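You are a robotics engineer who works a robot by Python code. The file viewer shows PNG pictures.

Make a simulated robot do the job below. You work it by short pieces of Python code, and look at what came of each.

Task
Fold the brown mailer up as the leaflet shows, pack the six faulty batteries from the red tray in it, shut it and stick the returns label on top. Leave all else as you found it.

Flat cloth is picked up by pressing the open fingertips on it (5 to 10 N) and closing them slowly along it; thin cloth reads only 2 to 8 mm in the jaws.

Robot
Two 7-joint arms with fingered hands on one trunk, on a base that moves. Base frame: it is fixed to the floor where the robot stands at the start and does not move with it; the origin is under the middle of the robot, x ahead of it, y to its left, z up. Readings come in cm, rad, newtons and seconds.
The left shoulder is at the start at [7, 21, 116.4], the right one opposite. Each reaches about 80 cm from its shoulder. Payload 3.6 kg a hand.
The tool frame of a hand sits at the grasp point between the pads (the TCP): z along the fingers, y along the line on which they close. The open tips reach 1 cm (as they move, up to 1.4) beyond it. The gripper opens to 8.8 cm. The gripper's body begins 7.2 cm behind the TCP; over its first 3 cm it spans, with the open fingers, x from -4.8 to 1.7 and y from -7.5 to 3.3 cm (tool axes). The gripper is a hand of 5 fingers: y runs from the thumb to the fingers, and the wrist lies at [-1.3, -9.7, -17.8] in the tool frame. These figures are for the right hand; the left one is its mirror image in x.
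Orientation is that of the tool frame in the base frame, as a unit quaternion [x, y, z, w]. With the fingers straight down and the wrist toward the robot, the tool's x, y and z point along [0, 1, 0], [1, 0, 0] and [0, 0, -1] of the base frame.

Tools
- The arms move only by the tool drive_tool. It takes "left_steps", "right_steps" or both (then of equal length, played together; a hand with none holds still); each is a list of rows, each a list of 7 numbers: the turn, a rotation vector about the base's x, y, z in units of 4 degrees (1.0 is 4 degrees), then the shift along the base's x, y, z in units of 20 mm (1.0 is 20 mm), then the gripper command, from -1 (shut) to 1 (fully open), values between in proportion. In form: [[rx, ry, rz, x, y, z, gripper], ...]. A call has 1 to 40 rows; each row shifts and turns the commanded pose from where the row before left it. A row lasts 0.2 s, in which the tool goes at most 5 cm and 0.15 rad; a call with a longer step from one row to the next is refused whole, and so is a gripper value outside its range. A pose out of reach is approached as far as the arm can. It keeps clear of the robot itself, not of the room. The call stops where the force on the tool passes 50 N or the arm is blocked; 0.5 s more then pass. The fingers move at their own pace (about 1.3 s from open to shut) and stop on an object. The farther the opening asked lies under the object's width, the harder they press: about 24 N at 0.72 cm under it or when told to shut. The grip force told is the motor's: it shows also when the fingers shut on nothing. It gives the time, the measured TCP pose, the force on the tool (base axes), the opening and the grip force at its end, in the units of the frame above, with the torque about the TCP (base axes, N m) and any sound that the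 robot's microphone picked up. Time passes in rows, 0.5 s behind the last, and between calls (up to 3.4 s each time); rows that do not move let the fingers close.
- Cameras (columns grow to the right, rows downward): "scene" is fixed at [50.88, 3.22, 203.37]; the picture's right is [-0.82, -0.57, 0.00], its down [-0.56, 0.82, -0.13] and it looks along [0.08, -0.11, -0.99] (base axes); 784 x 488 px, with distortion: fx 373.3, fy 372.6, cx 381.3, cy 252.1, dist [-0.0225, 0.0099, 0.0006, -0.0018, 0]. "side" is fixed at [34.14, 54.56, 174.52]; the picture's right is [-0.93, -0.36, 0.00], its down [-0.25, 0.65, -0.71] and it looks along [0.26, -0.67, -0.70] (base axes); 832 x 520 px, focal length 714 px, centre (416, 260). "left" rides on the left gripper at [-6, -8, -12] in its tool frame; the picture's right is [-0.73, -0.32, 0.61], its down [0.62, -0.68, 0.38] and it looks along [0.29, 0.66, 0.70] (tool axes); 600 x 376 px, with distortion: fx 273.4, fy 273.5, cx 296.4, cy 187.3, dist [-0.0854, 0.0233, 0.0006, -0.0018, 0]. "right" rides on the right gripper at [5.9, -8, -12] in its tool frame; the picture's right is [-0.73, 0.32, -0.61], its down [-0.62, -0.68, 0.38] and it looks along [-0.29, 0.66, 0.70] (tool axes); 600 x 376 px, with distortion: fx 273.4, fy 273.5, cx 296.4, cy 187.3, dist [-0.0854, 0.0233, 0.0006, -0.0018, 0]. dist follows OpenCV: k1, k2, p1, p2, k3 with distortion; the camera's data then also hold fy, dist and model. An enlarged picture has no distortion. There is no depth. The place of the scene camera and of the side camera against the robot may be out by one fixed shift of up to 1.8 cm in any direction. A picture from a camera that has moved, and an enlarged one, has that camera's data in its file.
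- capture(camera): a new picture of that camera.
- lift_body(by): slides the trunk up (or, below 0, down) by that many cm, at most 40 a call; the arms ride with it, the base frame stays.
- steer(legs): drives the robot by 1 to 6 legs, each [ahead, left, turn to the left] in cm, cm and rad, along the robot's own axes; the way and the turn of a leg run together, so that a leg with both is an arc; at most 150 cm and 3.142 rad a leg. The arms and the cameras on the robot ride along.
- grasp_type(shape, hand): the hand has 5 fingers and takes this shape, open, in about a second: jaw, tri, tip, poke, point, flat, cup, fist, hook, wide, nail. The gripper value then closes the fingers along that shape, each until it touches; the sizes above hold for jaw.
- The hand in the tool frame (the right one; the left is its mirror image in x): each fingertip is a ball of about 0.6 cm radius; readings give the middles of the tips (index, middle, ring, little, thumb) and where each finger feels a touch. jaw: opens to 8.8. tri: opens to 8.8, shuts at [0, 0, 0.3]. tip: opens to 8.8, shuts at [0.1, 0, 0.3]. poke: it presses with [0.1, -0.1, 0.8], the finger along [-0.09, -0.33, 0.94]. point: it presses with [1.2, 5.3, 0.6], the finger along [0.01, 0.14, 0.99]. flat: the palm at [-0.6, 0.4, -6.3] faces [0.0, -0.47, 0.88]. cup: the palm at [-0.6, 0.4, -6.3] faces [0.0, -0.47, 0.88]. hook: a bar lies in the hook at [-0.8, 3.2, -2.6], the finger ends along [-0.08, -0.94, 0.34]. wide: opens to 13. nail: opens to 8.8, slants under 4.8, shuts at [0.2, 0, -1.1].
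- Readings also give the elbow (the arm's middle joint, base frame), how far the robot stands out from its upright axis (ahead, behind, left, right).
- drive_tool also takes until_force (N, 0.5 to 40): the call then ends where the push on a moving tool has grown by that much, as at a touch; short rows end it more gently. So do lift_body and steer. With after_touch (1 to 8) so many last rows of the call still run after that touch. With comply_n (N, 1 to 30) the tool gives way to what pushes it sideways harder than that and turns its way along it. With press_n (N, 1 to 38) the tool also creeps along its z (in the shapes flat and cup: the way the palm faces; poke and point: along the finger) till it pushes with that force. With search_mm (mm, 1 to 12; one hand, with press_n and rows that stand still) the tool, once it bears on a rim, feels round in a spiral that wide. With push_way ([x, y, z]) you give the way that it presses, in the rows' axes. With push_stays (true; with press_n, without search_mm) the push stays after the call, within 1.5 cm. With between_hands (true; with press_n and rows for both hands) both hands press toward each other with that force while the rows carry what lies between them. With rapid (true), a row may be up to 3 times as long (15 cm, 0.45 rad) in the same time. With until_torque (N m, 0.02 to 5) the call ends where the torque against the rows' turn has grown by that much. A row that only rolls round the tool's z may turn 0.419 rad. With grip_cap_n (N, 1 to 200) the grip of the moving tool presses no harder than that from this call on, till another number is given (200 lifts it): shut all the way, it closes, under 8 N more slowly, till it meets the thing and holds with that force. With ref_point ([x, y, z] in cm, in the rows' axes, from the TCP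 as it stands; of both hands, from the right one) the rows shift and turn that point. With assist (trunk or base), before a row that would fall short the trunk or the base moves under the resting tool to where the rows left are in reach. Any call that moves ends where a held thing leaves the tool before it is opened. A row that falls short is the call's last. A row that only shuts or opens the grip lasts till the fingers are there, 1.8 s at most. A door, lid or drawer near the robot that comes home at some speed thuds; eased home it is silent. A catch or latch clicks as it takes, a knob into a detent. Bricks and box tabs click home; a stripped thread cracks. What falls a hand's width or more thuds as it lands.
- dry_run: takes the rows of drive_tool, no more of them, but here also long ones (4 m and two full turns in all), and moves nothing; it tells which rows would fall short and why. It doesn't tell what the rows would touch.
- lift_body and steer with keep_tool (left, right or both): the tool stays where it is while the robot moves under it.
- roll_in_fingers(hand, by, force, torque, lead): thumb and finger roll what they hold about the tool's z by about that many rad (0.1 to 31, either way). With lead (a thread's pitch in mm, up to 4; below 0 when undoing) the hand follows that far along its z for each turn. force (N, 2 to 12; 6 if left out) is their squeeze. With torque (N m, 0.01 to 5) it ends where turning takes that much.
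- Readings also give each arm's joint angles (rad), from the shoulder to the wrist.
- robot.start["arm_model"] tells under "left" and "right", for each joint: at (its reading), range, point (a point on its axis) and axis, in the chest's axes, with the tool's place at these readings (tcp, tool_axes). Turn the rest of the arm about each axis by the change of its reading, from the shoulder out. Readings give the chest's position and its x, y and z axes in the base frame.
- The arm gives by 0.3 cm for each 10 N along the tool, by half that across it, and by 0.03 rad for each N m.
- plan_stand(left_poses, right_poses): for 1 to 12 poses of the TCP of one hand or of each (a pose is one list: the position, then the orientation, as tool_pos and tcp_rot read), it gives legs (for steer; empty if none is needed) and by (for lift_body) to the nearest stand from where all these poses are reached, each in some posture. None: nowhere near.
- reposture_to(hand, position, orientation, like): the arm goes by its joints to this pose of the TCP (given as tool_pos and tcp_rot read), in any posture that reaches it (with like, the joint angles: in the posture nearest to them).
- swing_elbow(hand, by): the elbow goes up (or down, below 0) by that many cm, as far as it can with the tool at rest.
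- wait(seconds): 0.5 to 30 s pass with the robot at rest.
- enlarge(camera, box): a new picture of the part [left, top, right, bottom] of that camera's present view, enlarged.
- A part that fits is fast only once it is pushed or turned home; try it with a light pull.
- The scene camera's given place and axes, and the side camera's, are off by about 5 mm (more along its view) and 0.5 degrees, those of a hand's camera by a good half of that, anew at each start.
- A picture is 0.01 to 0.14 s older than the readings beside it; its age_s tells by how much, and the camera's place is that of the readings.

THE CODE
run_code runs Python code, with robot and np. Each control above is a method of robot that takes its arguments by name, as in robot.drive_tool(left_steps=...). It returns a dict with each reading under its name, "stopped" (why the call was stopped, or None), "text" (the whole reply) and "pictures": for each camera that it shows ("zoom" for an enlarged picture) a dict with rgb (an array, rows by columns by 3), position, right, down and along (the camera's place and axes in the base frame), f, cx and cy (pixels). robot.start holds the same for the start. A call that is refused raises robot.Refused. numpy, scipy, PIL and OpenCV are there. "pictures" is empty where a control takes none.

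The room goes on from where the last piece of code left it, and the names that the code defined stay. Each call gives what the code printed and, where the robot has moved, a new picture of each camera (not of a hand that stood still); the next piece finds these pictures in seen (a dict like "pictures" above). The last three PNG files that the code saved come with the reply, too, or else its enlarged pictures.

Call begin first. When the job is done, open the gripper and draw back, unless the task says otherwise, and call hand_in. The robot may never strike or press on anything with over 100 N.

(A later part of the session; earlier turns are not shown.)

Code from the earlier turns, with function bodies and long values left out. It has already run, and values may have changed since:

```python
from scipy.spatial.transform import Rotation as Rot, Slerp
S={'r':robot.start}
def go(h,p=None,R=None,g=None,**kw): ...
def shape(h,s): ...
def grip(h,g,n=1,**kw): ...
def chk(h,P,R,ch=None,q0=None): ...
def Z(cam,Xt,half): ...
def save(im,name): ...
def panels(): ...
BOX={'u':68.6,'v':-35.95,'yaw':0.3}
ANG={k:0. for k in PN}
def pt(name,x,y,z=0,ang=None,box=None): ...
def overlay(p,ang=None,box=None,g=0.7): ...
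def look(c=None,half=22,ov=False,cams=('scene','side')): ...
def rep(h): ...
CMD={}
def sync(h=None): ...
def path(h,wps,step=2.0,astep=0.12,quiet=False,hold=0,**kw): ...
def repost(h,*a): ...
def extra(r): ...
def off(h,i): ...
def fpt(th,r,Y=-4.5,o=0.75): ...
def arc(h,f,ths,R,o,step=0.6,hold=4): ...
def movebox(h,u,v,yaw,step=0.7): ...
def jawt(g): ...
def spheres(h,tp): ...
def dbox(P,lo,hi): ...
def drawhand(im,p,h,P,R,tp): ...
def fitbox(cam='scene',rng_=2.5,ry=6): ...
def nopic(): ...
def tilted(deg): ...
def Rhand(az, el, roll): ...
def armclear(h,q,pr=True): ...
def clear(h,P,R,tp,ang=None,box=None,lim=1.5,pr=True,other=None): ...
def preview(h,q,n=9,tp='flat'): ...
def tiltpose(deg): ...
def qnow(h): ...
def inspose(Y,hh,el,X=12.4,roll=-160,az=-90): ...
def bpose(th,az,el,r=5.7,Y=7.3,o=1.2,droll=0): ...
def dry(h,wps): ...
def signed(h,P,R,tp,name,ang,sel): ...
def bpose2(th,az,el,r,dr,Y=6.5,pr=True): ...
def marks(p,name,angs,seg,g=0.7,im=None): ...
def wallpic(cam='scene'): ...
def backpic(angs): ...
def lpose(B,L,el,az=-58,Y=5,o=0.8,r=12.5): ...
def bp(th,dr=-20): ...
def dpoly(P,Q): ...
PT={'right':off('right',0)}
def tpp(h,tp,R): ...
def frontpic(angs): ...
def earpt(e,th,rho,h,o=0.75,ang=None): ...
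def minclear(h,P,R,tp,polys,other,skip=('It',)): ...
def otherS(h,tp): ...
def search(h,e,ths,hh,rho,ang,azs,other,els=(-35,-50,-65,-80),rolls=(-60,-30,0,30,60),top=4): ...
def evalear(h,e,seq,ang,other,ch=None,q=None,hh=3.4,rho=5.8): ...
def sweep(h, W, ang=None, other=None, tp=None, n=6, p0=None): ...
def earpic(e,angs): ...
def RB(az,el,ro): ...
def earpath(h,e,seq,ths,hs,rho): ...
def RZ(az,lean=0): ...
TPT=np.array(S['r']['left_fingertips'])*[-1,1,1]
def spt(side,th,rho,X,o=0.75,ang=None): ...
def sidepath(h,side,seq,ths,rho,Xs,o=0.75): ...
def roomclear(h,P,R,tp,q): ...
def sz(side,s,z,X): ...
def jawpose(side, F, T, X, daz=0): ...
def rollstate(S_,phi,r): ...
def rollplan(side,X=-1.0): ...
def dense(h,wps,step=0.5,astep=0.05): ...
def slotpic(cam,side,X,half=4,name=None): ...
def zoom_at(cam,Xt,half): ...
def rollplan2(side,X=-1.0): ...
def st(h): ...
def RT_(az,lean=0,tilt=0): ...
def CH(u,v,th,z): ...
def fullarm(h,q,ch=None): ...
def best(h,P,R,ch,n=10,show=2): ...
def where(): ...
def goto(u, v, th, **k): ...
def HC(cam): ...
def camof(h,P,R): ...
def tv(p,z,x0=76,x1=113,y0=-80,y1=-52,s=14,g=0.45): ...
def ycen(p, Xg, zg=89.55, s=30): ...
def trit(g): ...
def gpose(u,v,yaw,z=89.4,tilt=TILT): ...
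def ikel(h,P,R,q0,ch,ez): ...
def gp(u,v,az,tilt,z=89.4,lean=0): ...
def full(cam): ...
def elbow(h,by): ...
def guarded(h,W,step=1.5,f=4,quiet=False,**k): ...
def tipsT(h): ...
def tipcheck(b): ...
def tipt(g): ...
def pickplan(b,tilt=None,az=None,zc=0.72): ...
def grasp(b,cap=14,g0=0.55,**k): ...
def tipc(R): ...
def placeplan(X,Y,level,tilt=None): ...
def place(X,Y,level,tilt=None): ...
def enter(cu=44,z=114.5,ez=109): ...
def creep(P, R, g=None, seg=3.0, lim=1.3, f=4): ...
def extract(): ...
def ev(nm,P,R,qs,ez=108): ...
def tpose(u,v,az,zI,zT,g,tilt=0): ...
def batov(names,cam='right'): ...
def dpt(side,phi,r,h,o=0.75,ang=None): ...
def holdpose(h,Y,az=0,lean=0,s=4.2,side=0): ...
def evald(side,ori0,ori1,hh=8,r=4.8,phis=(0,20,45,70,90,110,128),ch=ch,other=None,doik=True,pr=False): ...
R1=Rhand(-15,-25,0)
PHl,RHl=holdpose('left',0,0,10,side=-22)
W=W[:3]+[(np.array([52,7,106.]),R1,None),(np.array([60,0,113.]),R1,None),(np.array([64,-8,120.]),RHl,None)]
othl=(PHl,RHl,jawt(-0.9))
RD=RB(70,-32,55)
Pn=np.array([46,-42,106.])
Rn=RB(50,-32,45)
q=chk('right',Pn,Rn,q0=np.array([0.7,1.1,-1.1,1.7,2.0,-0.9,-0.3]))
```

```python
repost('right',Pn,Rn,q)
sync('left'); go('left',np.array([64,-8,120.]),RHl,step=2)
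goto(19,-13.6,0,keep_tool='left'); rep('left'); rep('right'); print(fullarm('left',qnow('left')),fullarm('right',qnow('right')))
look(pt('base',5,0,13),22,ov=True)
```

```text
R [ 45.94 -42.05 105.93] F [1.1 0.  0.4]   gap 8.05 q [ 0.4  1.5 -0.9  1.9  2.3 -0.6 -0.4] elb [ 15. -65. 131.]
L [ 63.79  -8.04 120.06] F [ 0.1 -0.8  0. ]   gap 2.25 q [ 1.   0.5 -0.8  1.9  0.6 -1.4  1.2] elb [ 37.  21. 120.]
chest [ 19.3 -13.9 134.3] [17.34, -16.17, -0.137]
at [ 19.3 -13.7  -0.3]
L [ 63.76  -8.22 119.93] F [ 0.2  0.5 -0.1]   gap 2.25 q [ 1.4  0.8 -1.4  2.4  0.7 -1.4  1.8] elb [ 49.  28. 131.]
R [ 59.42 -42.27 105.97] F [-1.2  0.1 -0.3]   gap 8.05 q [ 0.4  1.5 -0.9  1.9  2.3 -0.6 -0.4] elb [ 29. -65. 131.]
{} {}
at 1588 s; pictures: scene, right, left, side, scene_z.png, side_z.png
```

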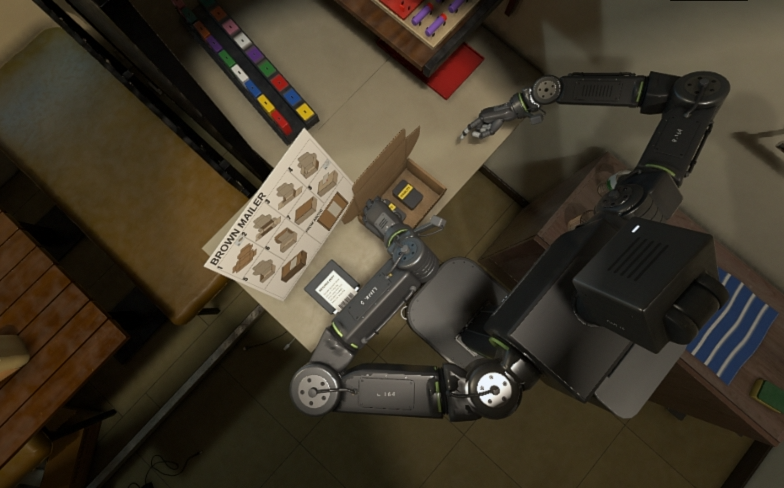

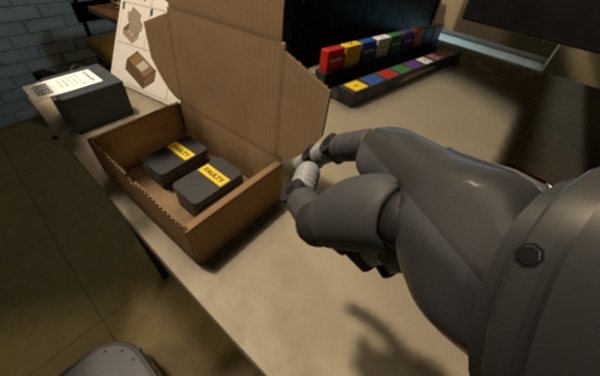

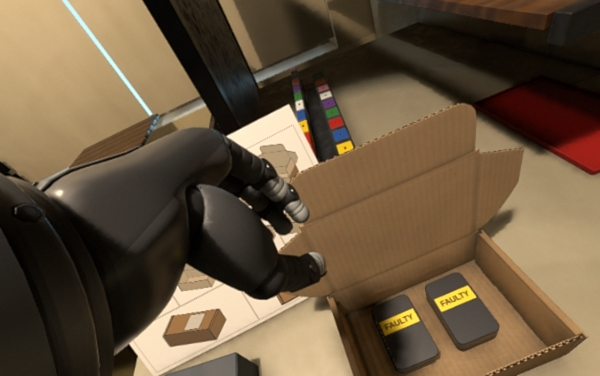

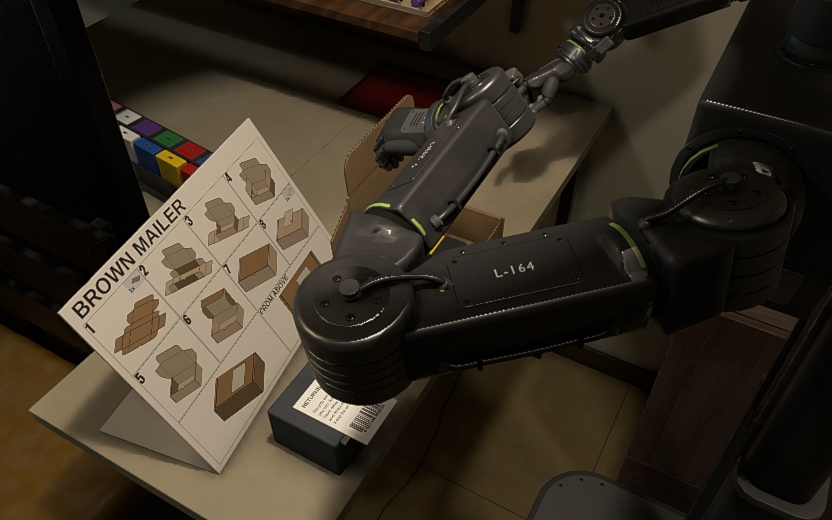

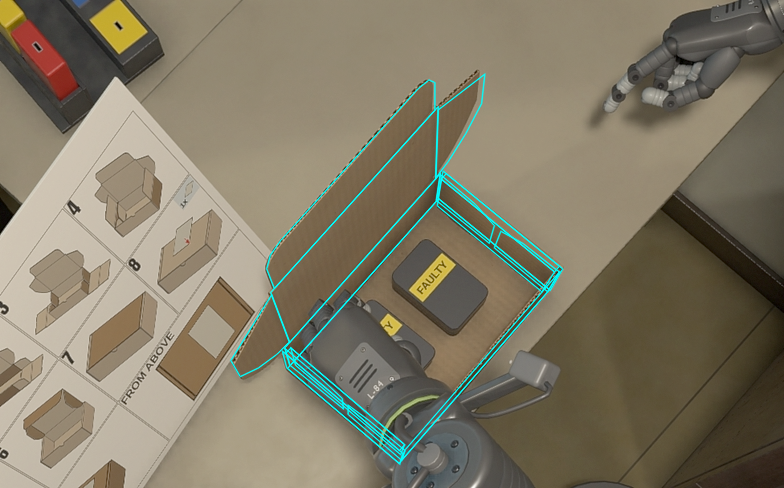

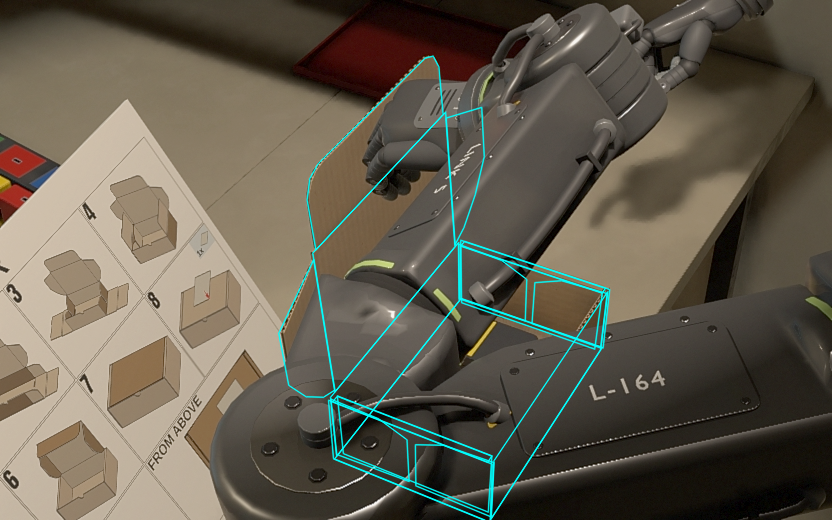

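```python
sync('left')
W=[(PHl+[0,0,6],RHl,-0.1)]
dry('left',W+[(PHl,RHl,None)]); sweep('left',W+[(PHl,RHl,None)],tp=jawt(-0.1))
path('left',W,step=1.5)
save(overlay(HC('left')),'a.png'); save(overlay(HC('right')),'b.png')
```

```text
every row is in reach
left fingertips at the last pose, as now bent (base frame): [[73.3, -27.6, 114.5], [73.5, -26.3, 114.0], [73.6, -24.9, 113.7], [73.8, -23.4, 114.2], [70.1, -27.0, 113.8]]
 seg 0 
 seg 1 
L [ 74.57 -17.39 120.39] F [ 0.3  0.5 -0.2]   gap 3.95 q [ 1.6  0.5 -1.6  1.9  0.8 -1.2  1.8] elb [ 55.  18. 136.]
at 1592 s; pictures: scene, left, side, a.png, b.png
```

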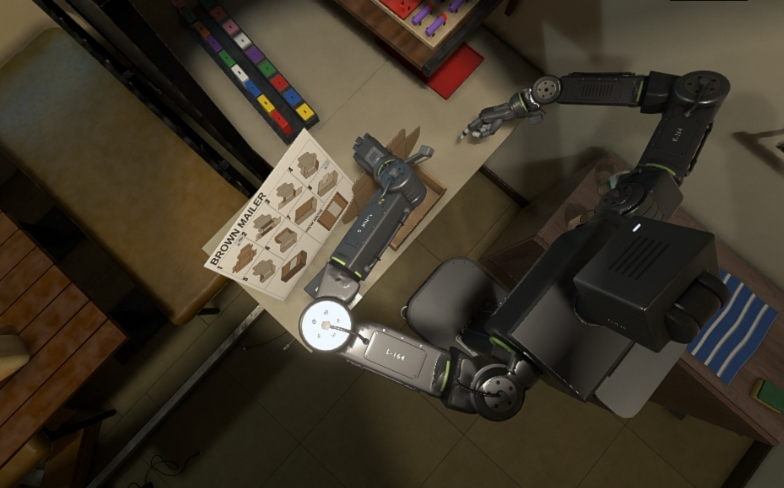

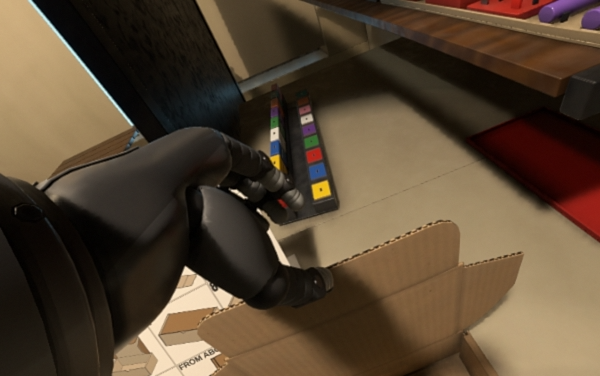

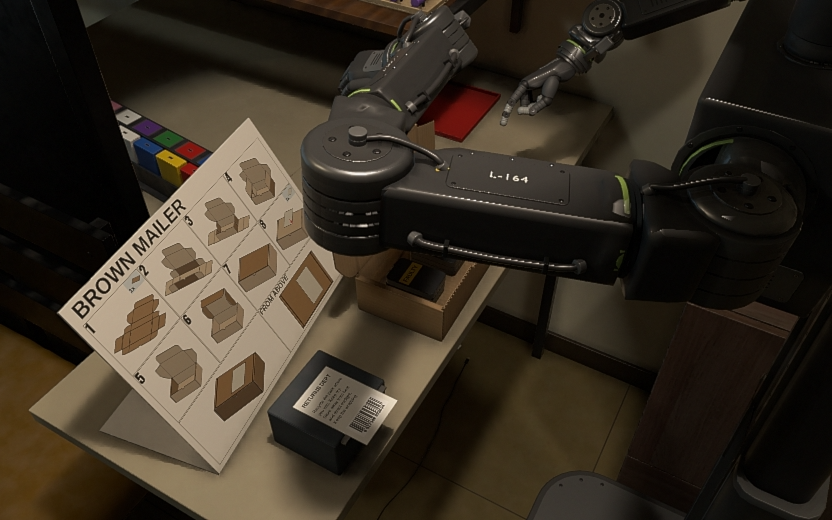

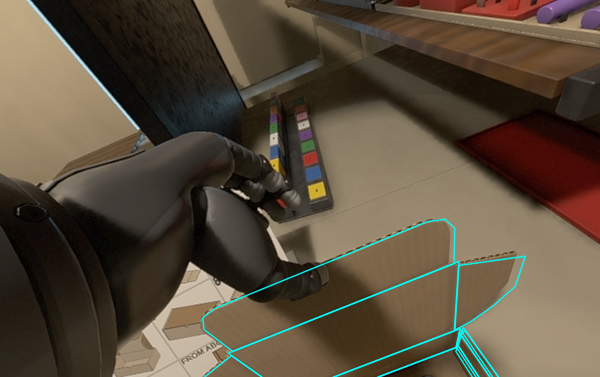

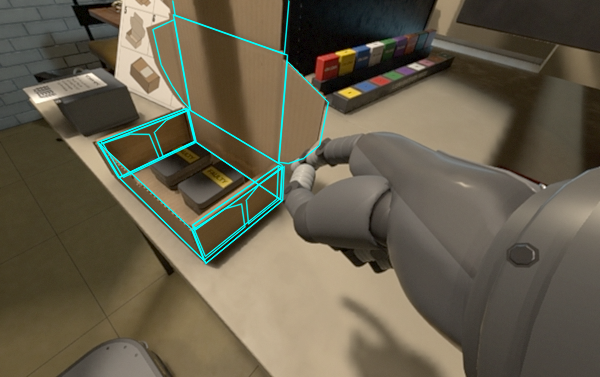

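```python
ANG['Dr']=-2
ok=guarded('left',[(PHl,RHl,None)],step=0.8,f=2.5)
if ok:
    grip('left',-0.7,n=3,grip_cap_n=10); grip('left',-1,n=4,grip_cap_n=10); rep('left'); print(S['r']['left_grip_force'])
    sync('right')
    W=[tpp('right',dpt('r',0,9.5,8,o=-4)[0],RD),tpp('right',dpt('r',0,9.0,8,o=2.0)[0],RD),tpp('right',dpt('r',0,4.9,8,o=2.0)[0],RD)]
    sweep('right',W,other=othl); dry('right',W)
    path('right',W[:1],step=1.5); print(guarded('right',W[1:],step=1,f=2.5))
    save(overlay(HC('left')),'a.png'); save(overlay(HC('right')),'b.png')
```

```text
L [ 74.67 -17.4  114.22] F [-0.3  0.3  0.7]   gap 3.95 q [ 1.6  0.4 -1.7  1.9  0.6 -1.1  1.9] elb [ 55.  18. 133.]
L [ 74.66 -17.41 114.21] F [ 0.9 -0.4 -0.5]  mean [ 0.05 -0.18  0.34]  touch IMRLT gap 0.15 q [ 1.6  0.4 -1.7  1.9  0.6 -1.1  1.9] elb [ 55.  18. 133.]
10.0
 seg 0 
 seg 1 shelf:2.2/wrist
 seg 2 shelf:2.2/wrist Dr:0.5/Tt
every row is in reach
right fingertips at the last pose, as now bent (base frame): [[71.1, -42.8, 103.1], [68.3, -49.8, 105.4], [68.7, -51.0, 104.8], [69.1, -51.9, 104.4], [69.5, -45.3, 105.1]]
R [ 66.38 -41.61 102.78] F [-0.4 -0.5 -0.5]   gap 8.05 q [ 0.7  1.1 -0.9  1.4  2.1 -1.2 -0.5] elb [ 38. -60. 122.]
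R [ 72.47 -41.08 102.49] F [-0.2 -0.   0.7]   gap 8.05 q [ 0.9  0.8 -0.9  1.   2.1 -1.3 -0.5] elb [ 44. -56. 120.]
      {'shelf': 2.7}
R [ 72.15 -36.96 102.41] F [-0.2  0.2 -0.2]   gap 8.05 q [ 0.8  0.8 -0.9  1.2  2.  -1.2 -0.4] elb [ 44. -56. 120.]
      {'shelf': 2.7}
True
at 1606 s; pictures: scene, right, left, side, a.png, b.png
```

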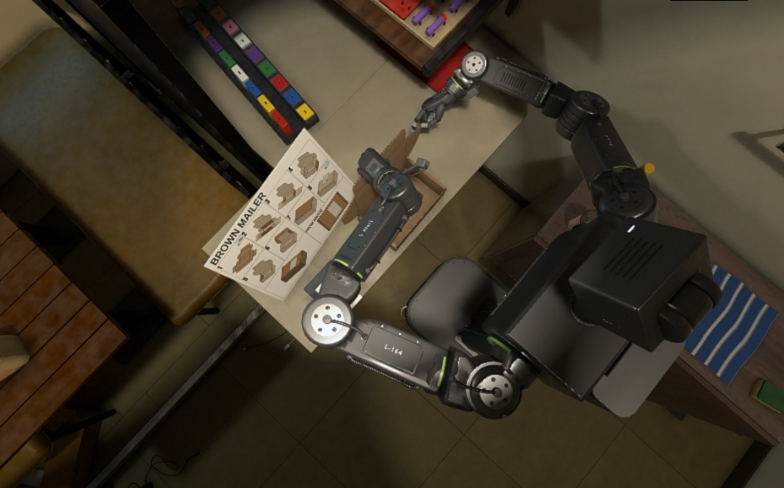

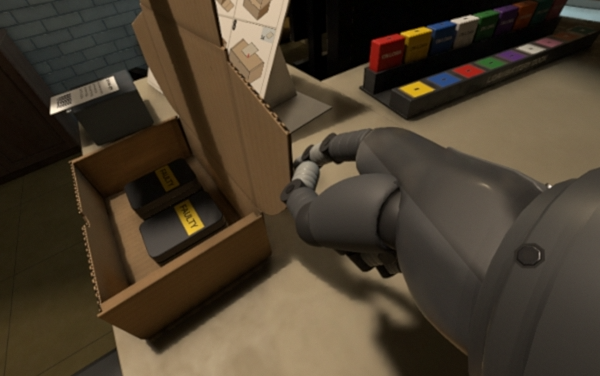

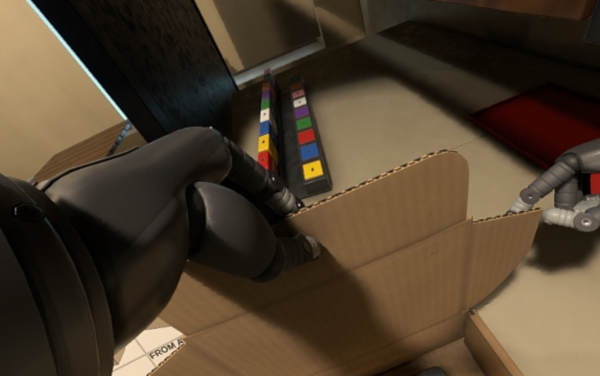

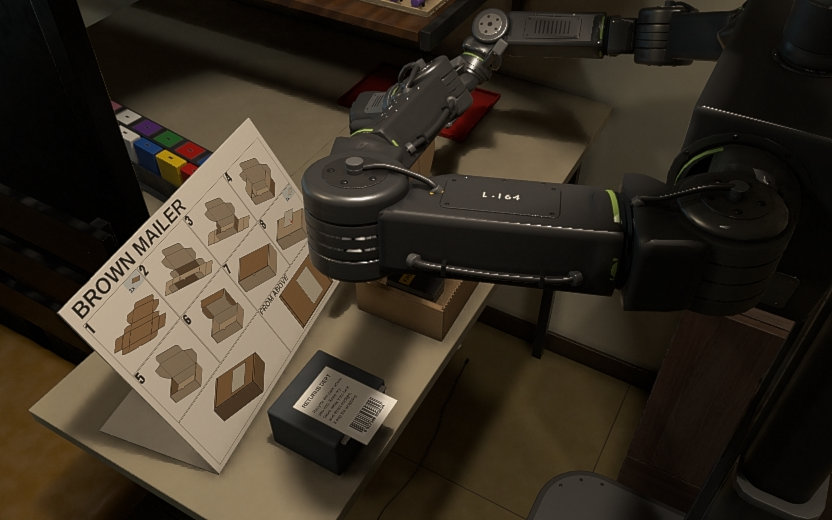

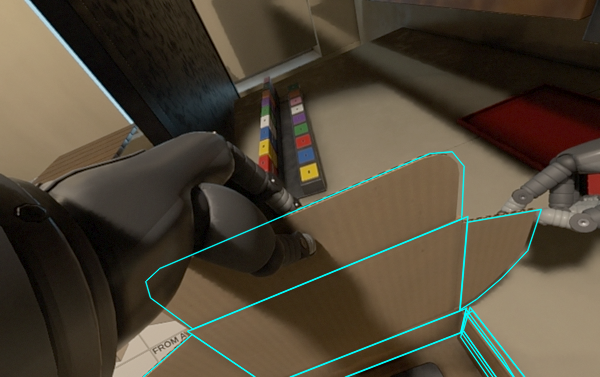

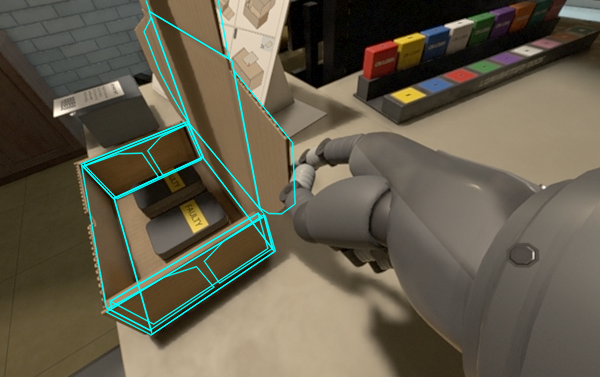

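```python
def darc(side,p0,p1,R,r=4.8,h=8,dp=4,f=7):
    hd='left' if side=='l' else 'right'
    phs=np.linspace(p0,p1,int(abs(p1-p0)/dp)+1)
    W=[tpp(hd,dpt(side,p,r,h)[0],R) for p in phs]
    r_=path(hd,W,step=1.0,until_force=f,hold=3); rep('left' if hd=='right' else 'right'); return not r_['stopped']
def hov(ang=None):
    a=overlay(HC('left'),ang); b=overlay(HC('right'),ang); save(np.vstack([a,b]),'hands.png')
print(darc('r',0,60,RD))
a=dict(ANG); a['Dr']=60; hov(a); save(overlay(Z('scene',pt('base',3,-6,8),16),a),'b.png')
```

```text
R [ 66.6  -35.28 102.8 ] F [ 2.6 -1.9  0.3]  mean [ 1.69 -2.07 -0.11]  touch I gap 8.05 q [ 0.7  1.  -0.9  1.5  2.  -1.  -0.3] elb [ 39. -59. 120.]
L [ 74.63 -17.33 114.2 ] F [-0.7 -0.4  1.3]  mean [-1.28  0.42 -0.16]  touch IMRLT gap 0.03 q [ 1.6  0.5 -1.7  1.9  0.6 -1.1  1.9] elb [ 55.  18. 133.]
True
at 1610 s; pictures: scene, right, side, hands.png, b.png
```

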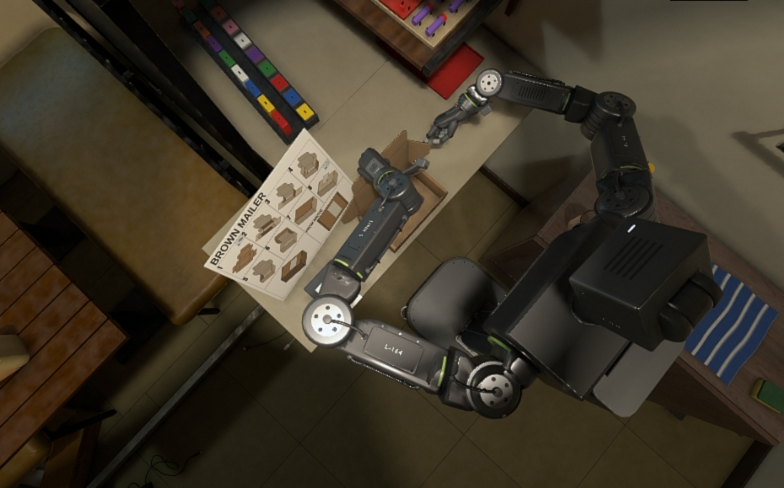

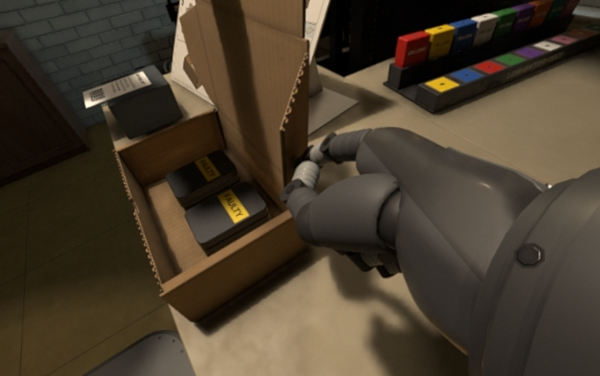

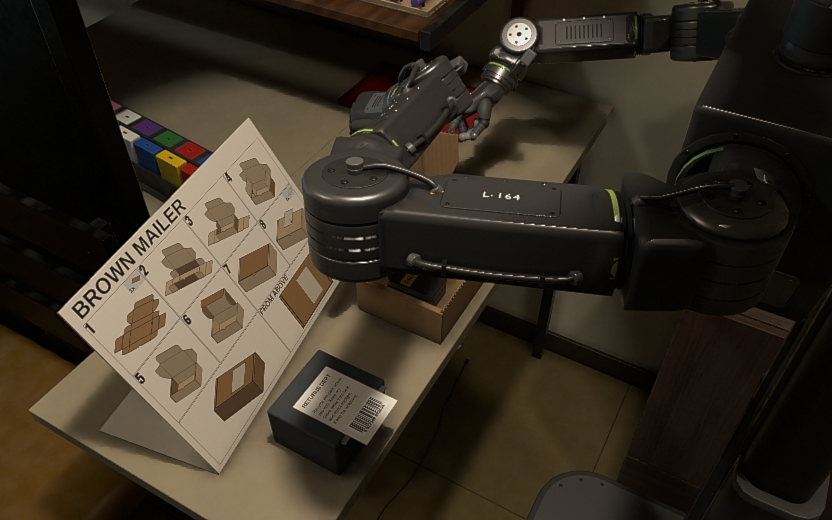

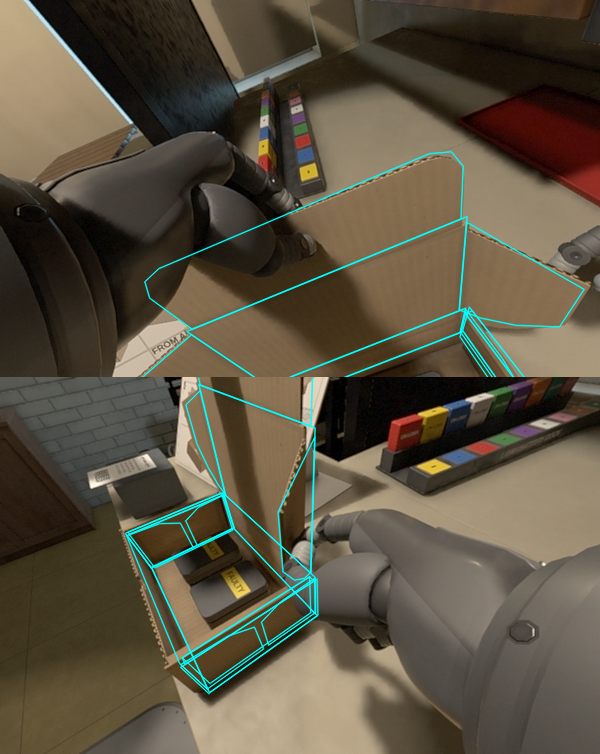

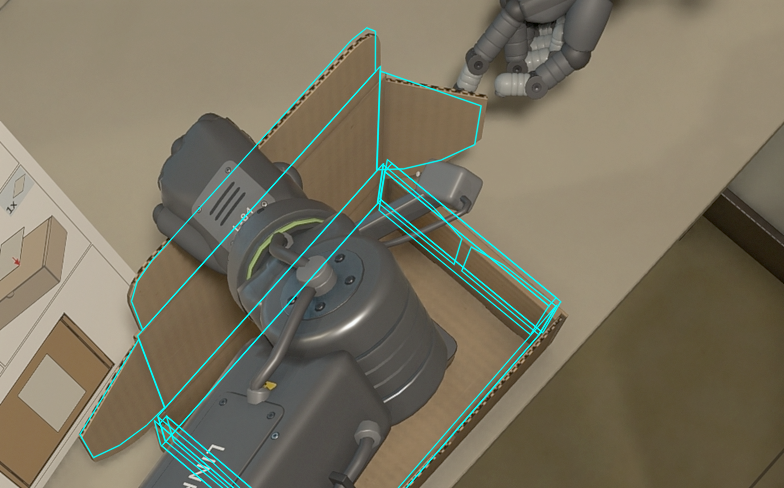

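```python
BOX['u']=65.4; BOX['yaw']=0.2; ANG['L']=-4; ANG['T']=-1.5
print(darc('r',60,122,RD))
a=dict(ANG); a['Dr']=122; save(overlay(HC('left'),a),'a.png')
W=[tpp('right',dpt('r',p,4.8,8)[0],RD) for p in (110,100,90,80)]+[tpp('right',dpt('r',80,5.5,8,o=2.5)[0],RD)]
path('right',W,step=0.6,hold=2)
p=HC('left'); save(marks(p,'Dr',[70,80,90,100,110],('Dr',(28.57,-10.8),(26.17,-17))),'b.png')
save(marks(Z('scene',pt('base',5,-9,14),9),'Dr',[70,80,90,100,110],('Dr',(28.57,-10.8),(26.17,-17))),'c.png')
```

```text
R [ 65.48 -30.34 103.07] F [-0.1 -1.9  0. ]  mean [-0.12 -2.14 -0.17]  touch I gap 8.05 q [ 0.7  1.  -1.   1.6  2.  -0.9 -0.1] elb [ 39. -59. 120.]
L [ 74.63 -17.3  114.21] F [ 0.4  2.3 -0.7]  mean [-0.32  1.48  0.18]  touch IMRLT gap 0.01 q [ 1.6  0.5 -1.7  1.9  0.6 -1.1  1.9] elb [ 55.  18. 133.]
True
R [ 65.08 -35.6  102.95] F [0.3 0.  0.7]  mean [-0.36  0.26  0.26]  gap 0.0 q [ 0.7  1.  -0.9  1.6  2.1 -1.  -0.3] elb [ 37. -60. 121.]
at 1618 s; pictures: scene, right, side, a.png, b.png, c.png
```

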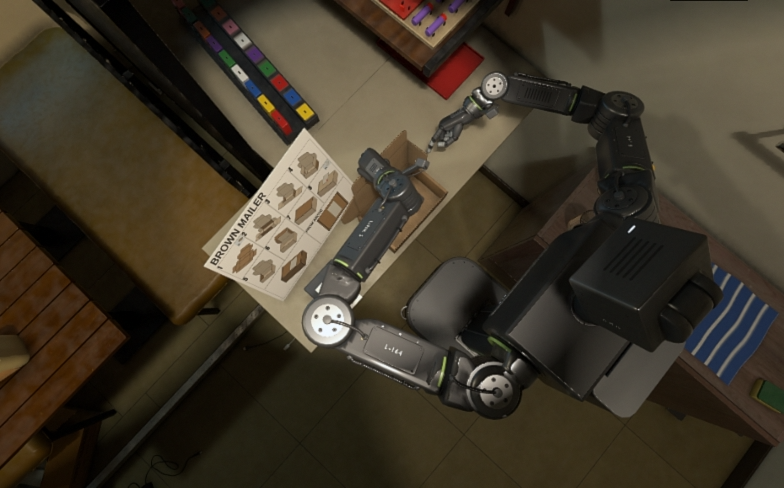

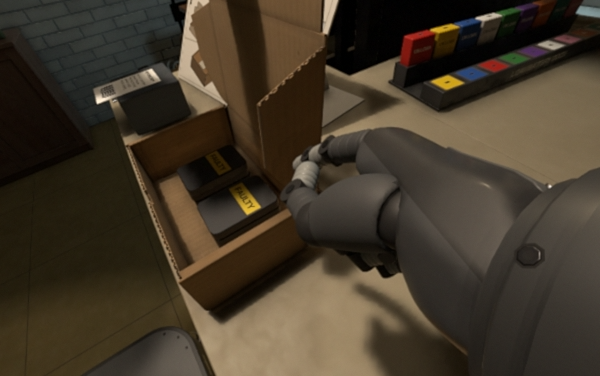

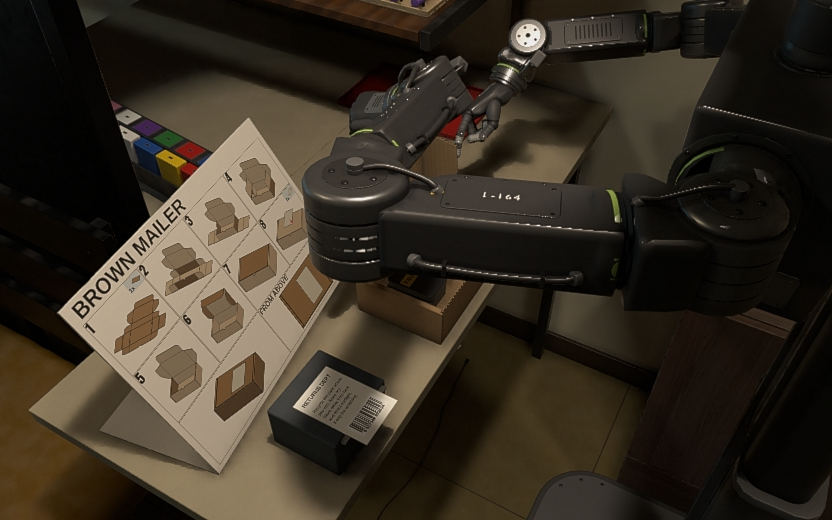

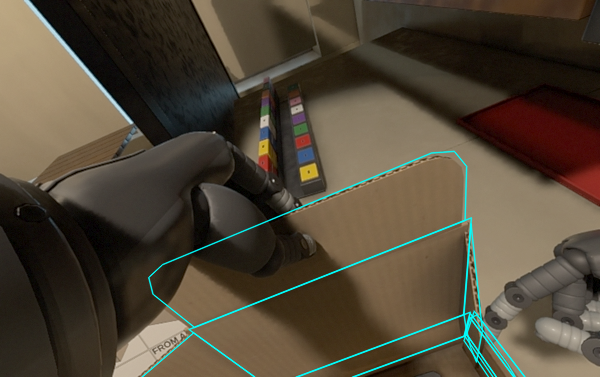

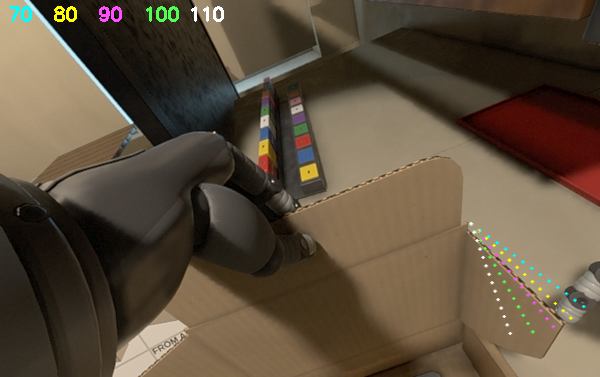

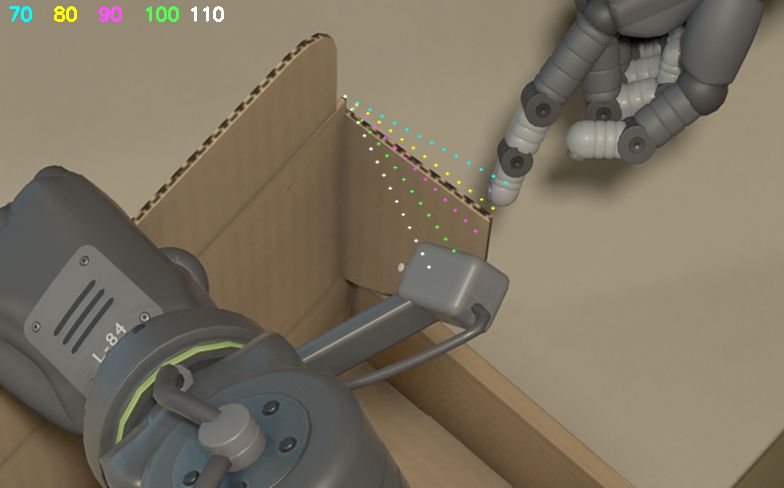

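```python
W=[tpp('right',dpt('r',82,4.8,8)[0],RD)]; path('right',W,step=0.8,quiet=True)
RD2=RB(72,-30,45)
tp,a=dpt('r',135,4.8,8); clear('right',tp-RD@PT['right'],RD,TPT,a,other=othl)
print(darc('r',82,135,RD))
a=dict(ANG); a['Dr']=135; save(overlay(HC('left'),a),'a.png')
W=[tpp('right',dpt('r',p,4.8,8)[0],RD) for p in (122,110,100,90)]+[tpp('right',dpt('r',85,5.5,8,o=3)[0],RD)]
path('right',W,step=0.6,hold=2)
p=HC('left'); save(marks(p,'Dr',[70,80,90,100,110],('Dr',(28.57,-10.8),(26.17,-17))),'b.png')
save(marks(Z('scene',pt('base',5,-9,14),9),'Dr',[70,80,90,100,110],('Dr',(28.57,-10.8),(26.17,-17))),'c.png')
```

```text
Dr:0.0/It
R [ 65.96 -29.36 102.94] F [-0.9 -1.7 -0.3]  mean [-0.88 -1.74 -0.39]  touch I gap 8.03 q [ 0.7  0.9 -1.   1.6  1.9 -0.9 -0.1] elb [ 40. -58. 120.]
L [ 74.64 -17.26 114.23] F [-0.1  1.7 -0.5]  mean [ 0.42  1.87 -0.39]  touch IMRLT gap 0.01 q [ 1.6  0.5 -1.7  1.9  0.6 -1.1  1.9] elb [ 55.  18. 133.]
True
R [ 64.79 -35.68 103.03] F [ 0.2 -0.1 -0.3]  mean [-0.45 -0.33  0.04]  gap 8.03 q [ 0.6  1.1 -0.9  1.6  2.1 -1.  -0.3] elb [ 37. -61. 121.]
at 1626 s; pictures: scene, right, side, a.png, b.png, c.png
```

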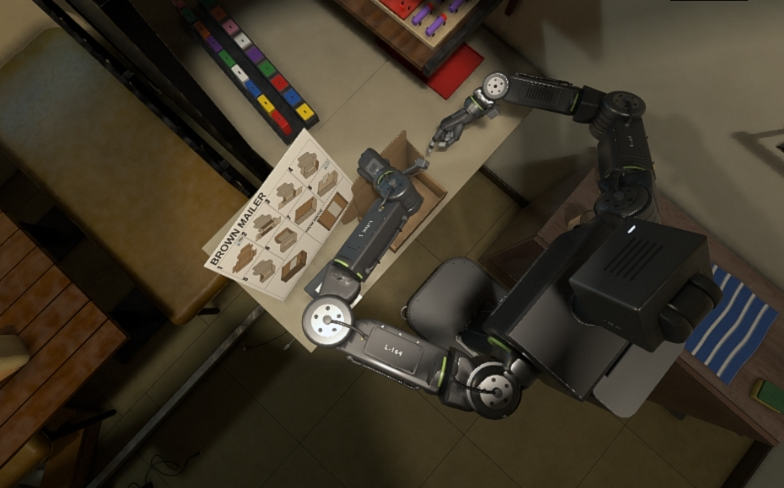

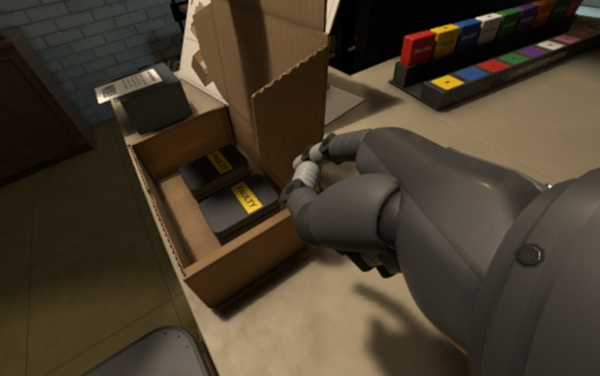

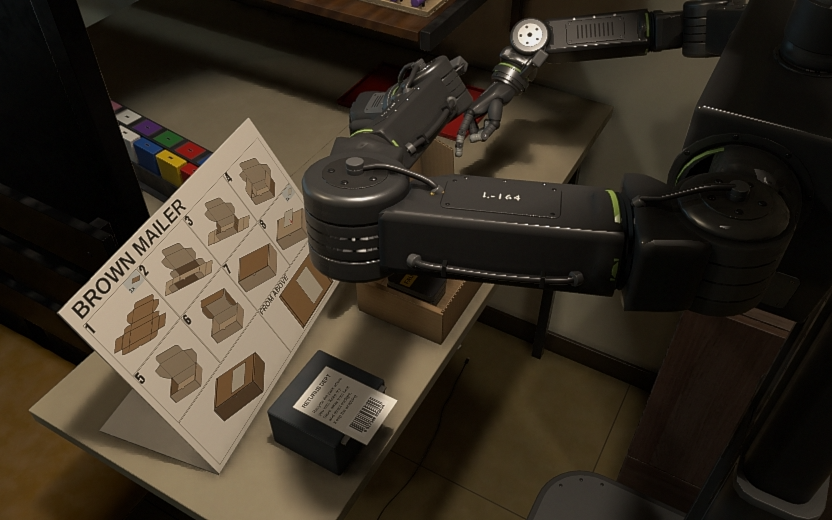

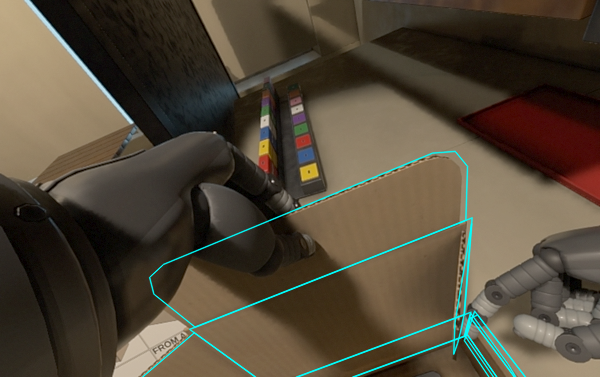

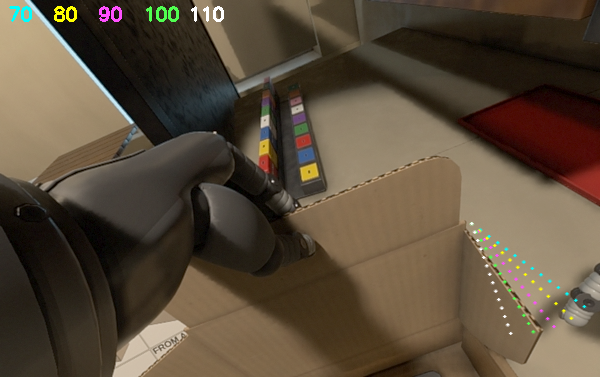

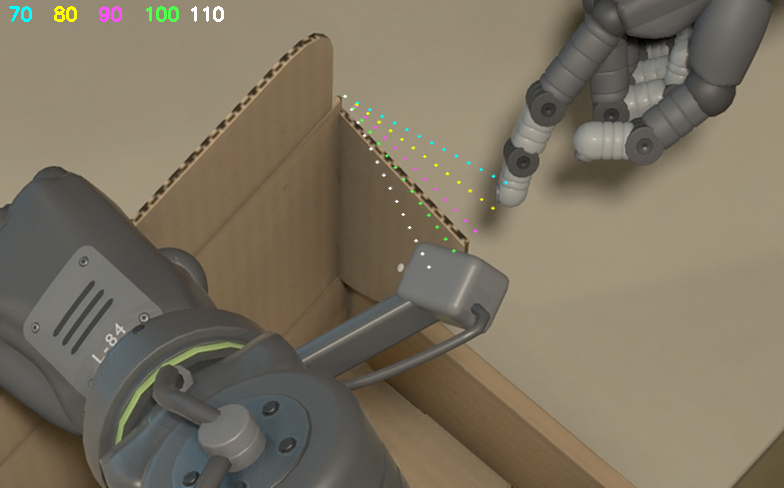

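```python
ANG['Dr']=93
grip('left',-0.7,n=3); grip('left',-0.1,n=4); sync('left')
guarded('left',[(PHl+[0,0,6],RHl,None)],step=1.2,f=3)
RDl=RB(-70,-32,-55)
W=[(np.array([68,-6,120.]),RHl,None),(np.array([65,5,110.]),RDl,None)]
sweep('left',W,tp=jawt(-0.1)); dry('left',W); path('left',W,step=2)
shape('left','point'); print(fullarm('left',qnow('left')))
look(pt('base',5,0,13),22,ov=True)
```

```text
L [ 74.61 -17.34 120.4 ] F [-0.3 -0.2  0.2]   gap 3.87 q [ 1.7  0.5 -1.7  1.9  0.8 -1.2  1.8] elb [ 55.  18. 136.]
 seg 0 
 seg 1 
every row is in reach
left fingertips at the last pose, as now bent (base frame): [[66.6, -5.8, 110.1], [67.3, -5.0, 109.0], [68.0, -4.1, 108.4], [69.2, -3.1, 108.2], [62.9, -1.9, 110.0]]
L [ 64.99   5.   110.04] F [-0.1 -0.2  0.1]   gap 3.9 q [ 1.3  1.2 -1.6  1.8  2.3 -0.8 -0.2] elb [ 40.  35. 130.]
{}
at 1638 s; pictures: scene, left, side, scene_z.png, side_z.png
```

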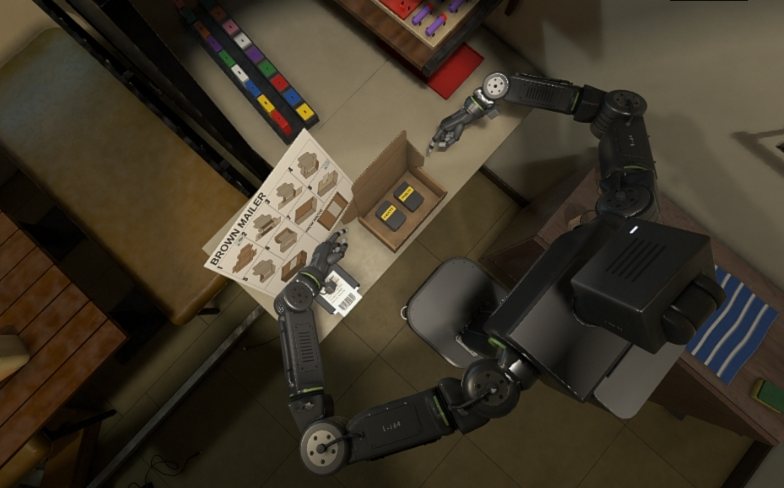

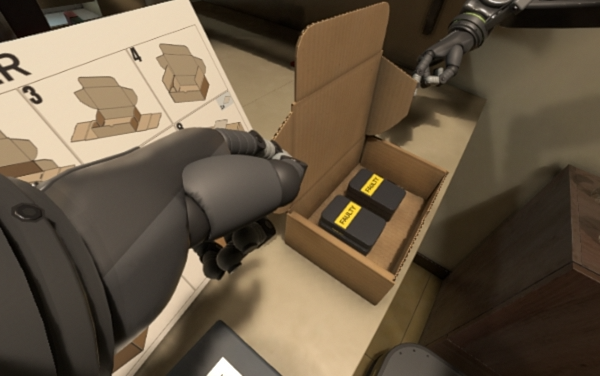

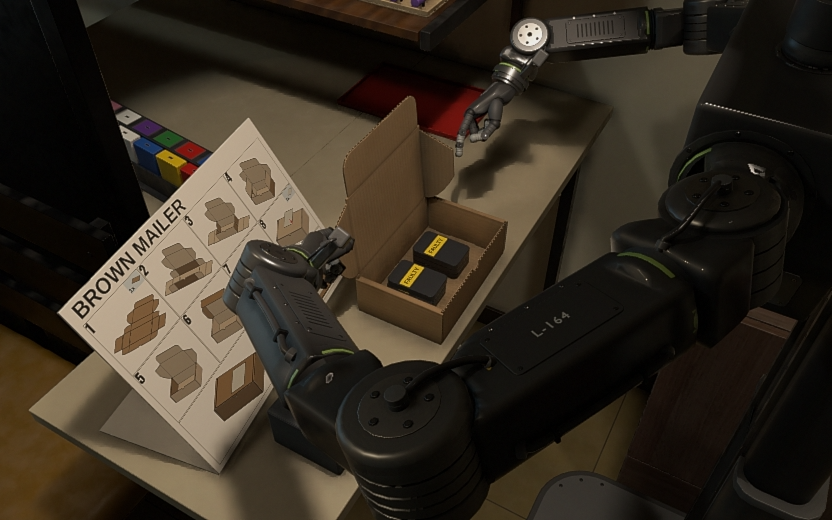

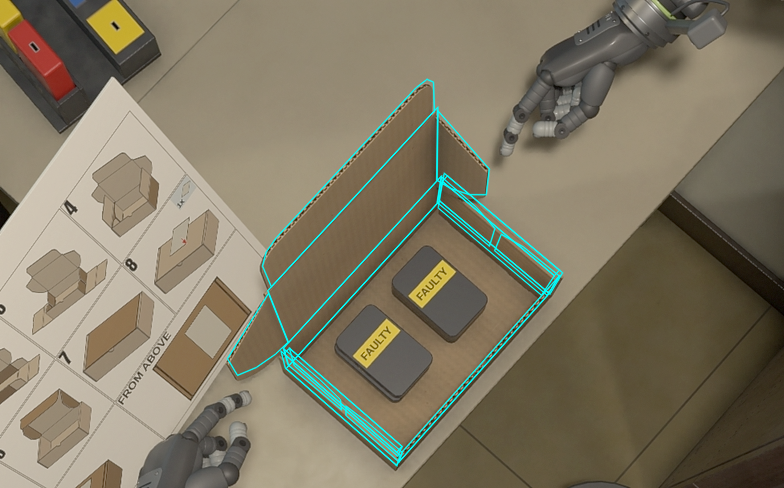

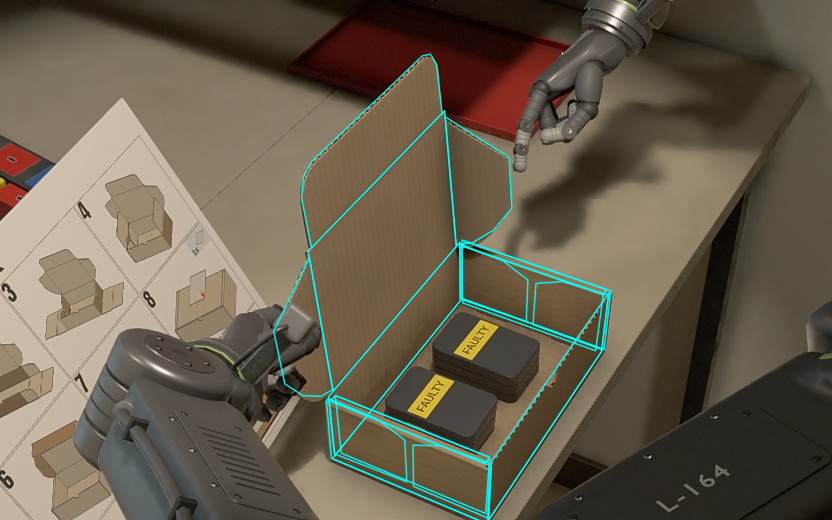

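```python
BOX.update(u=65.35,v=-17.45,yaw=0.2); ANG['L']=-3.5; ANG['T']=-1; ANG['Dl']=3
PH,RH=holdpose('right',0,0,10,side=22); oth=(PH,RH,jawt(-0.9))
sync('right'); P1,R1=CMD['right']
path('right',[(np.array([63,-39,108.]),R1,None)],step=1.5)
shape('right','jaw'); grip('right',-0.1,n=1)
W=[(np.array([64,-33,115.]),Slerp([0,1],Rot.from_matrix([R1,RH]))(0.5).as_matrix(),None),(np.array([68,-24,120.5]),RH,None),(PH+[0,0,6],RH,None)]
sweep('right',W+[(PH,RH,None)],tp=jawt(-0.1)); dry('right',W+[(PH,RH,None)])
path('right',W,step=1.8); print(fullarm('right',qnow('right'))); hov()
```

```text
R [ 63.14 -38.96 107.98] F [-0.8 -0.3 -0.1]   gap 8.03 q [ 0.7  1.2 -0.8  1.7  2.2 -1.1 -0.3] elb [ 35. -62. 125.]
 seg 0 
 seg 1 
 seg 2 
 seg 3 
every row is in reach
right fingertips at the last pose, as now bent (base frame): [[74.3, -27.2, 114.4], [74.1, -28.5, 113.9], [73.9, -29.8, 113.6], [73.7, -31.5, 114.1], [69.1, -26.7, 113.4]]
R [ 74.68 -17.64 120.24] F [-0.2 -0.4  0.1]   gap 3.98 q [ 1.3  0.7 -1.3  2.   0.7 -1.3  1.5] elb [ 51. -51. 129.]
{}
at 1648 s; pictures: scene, right, side, hands.png
```

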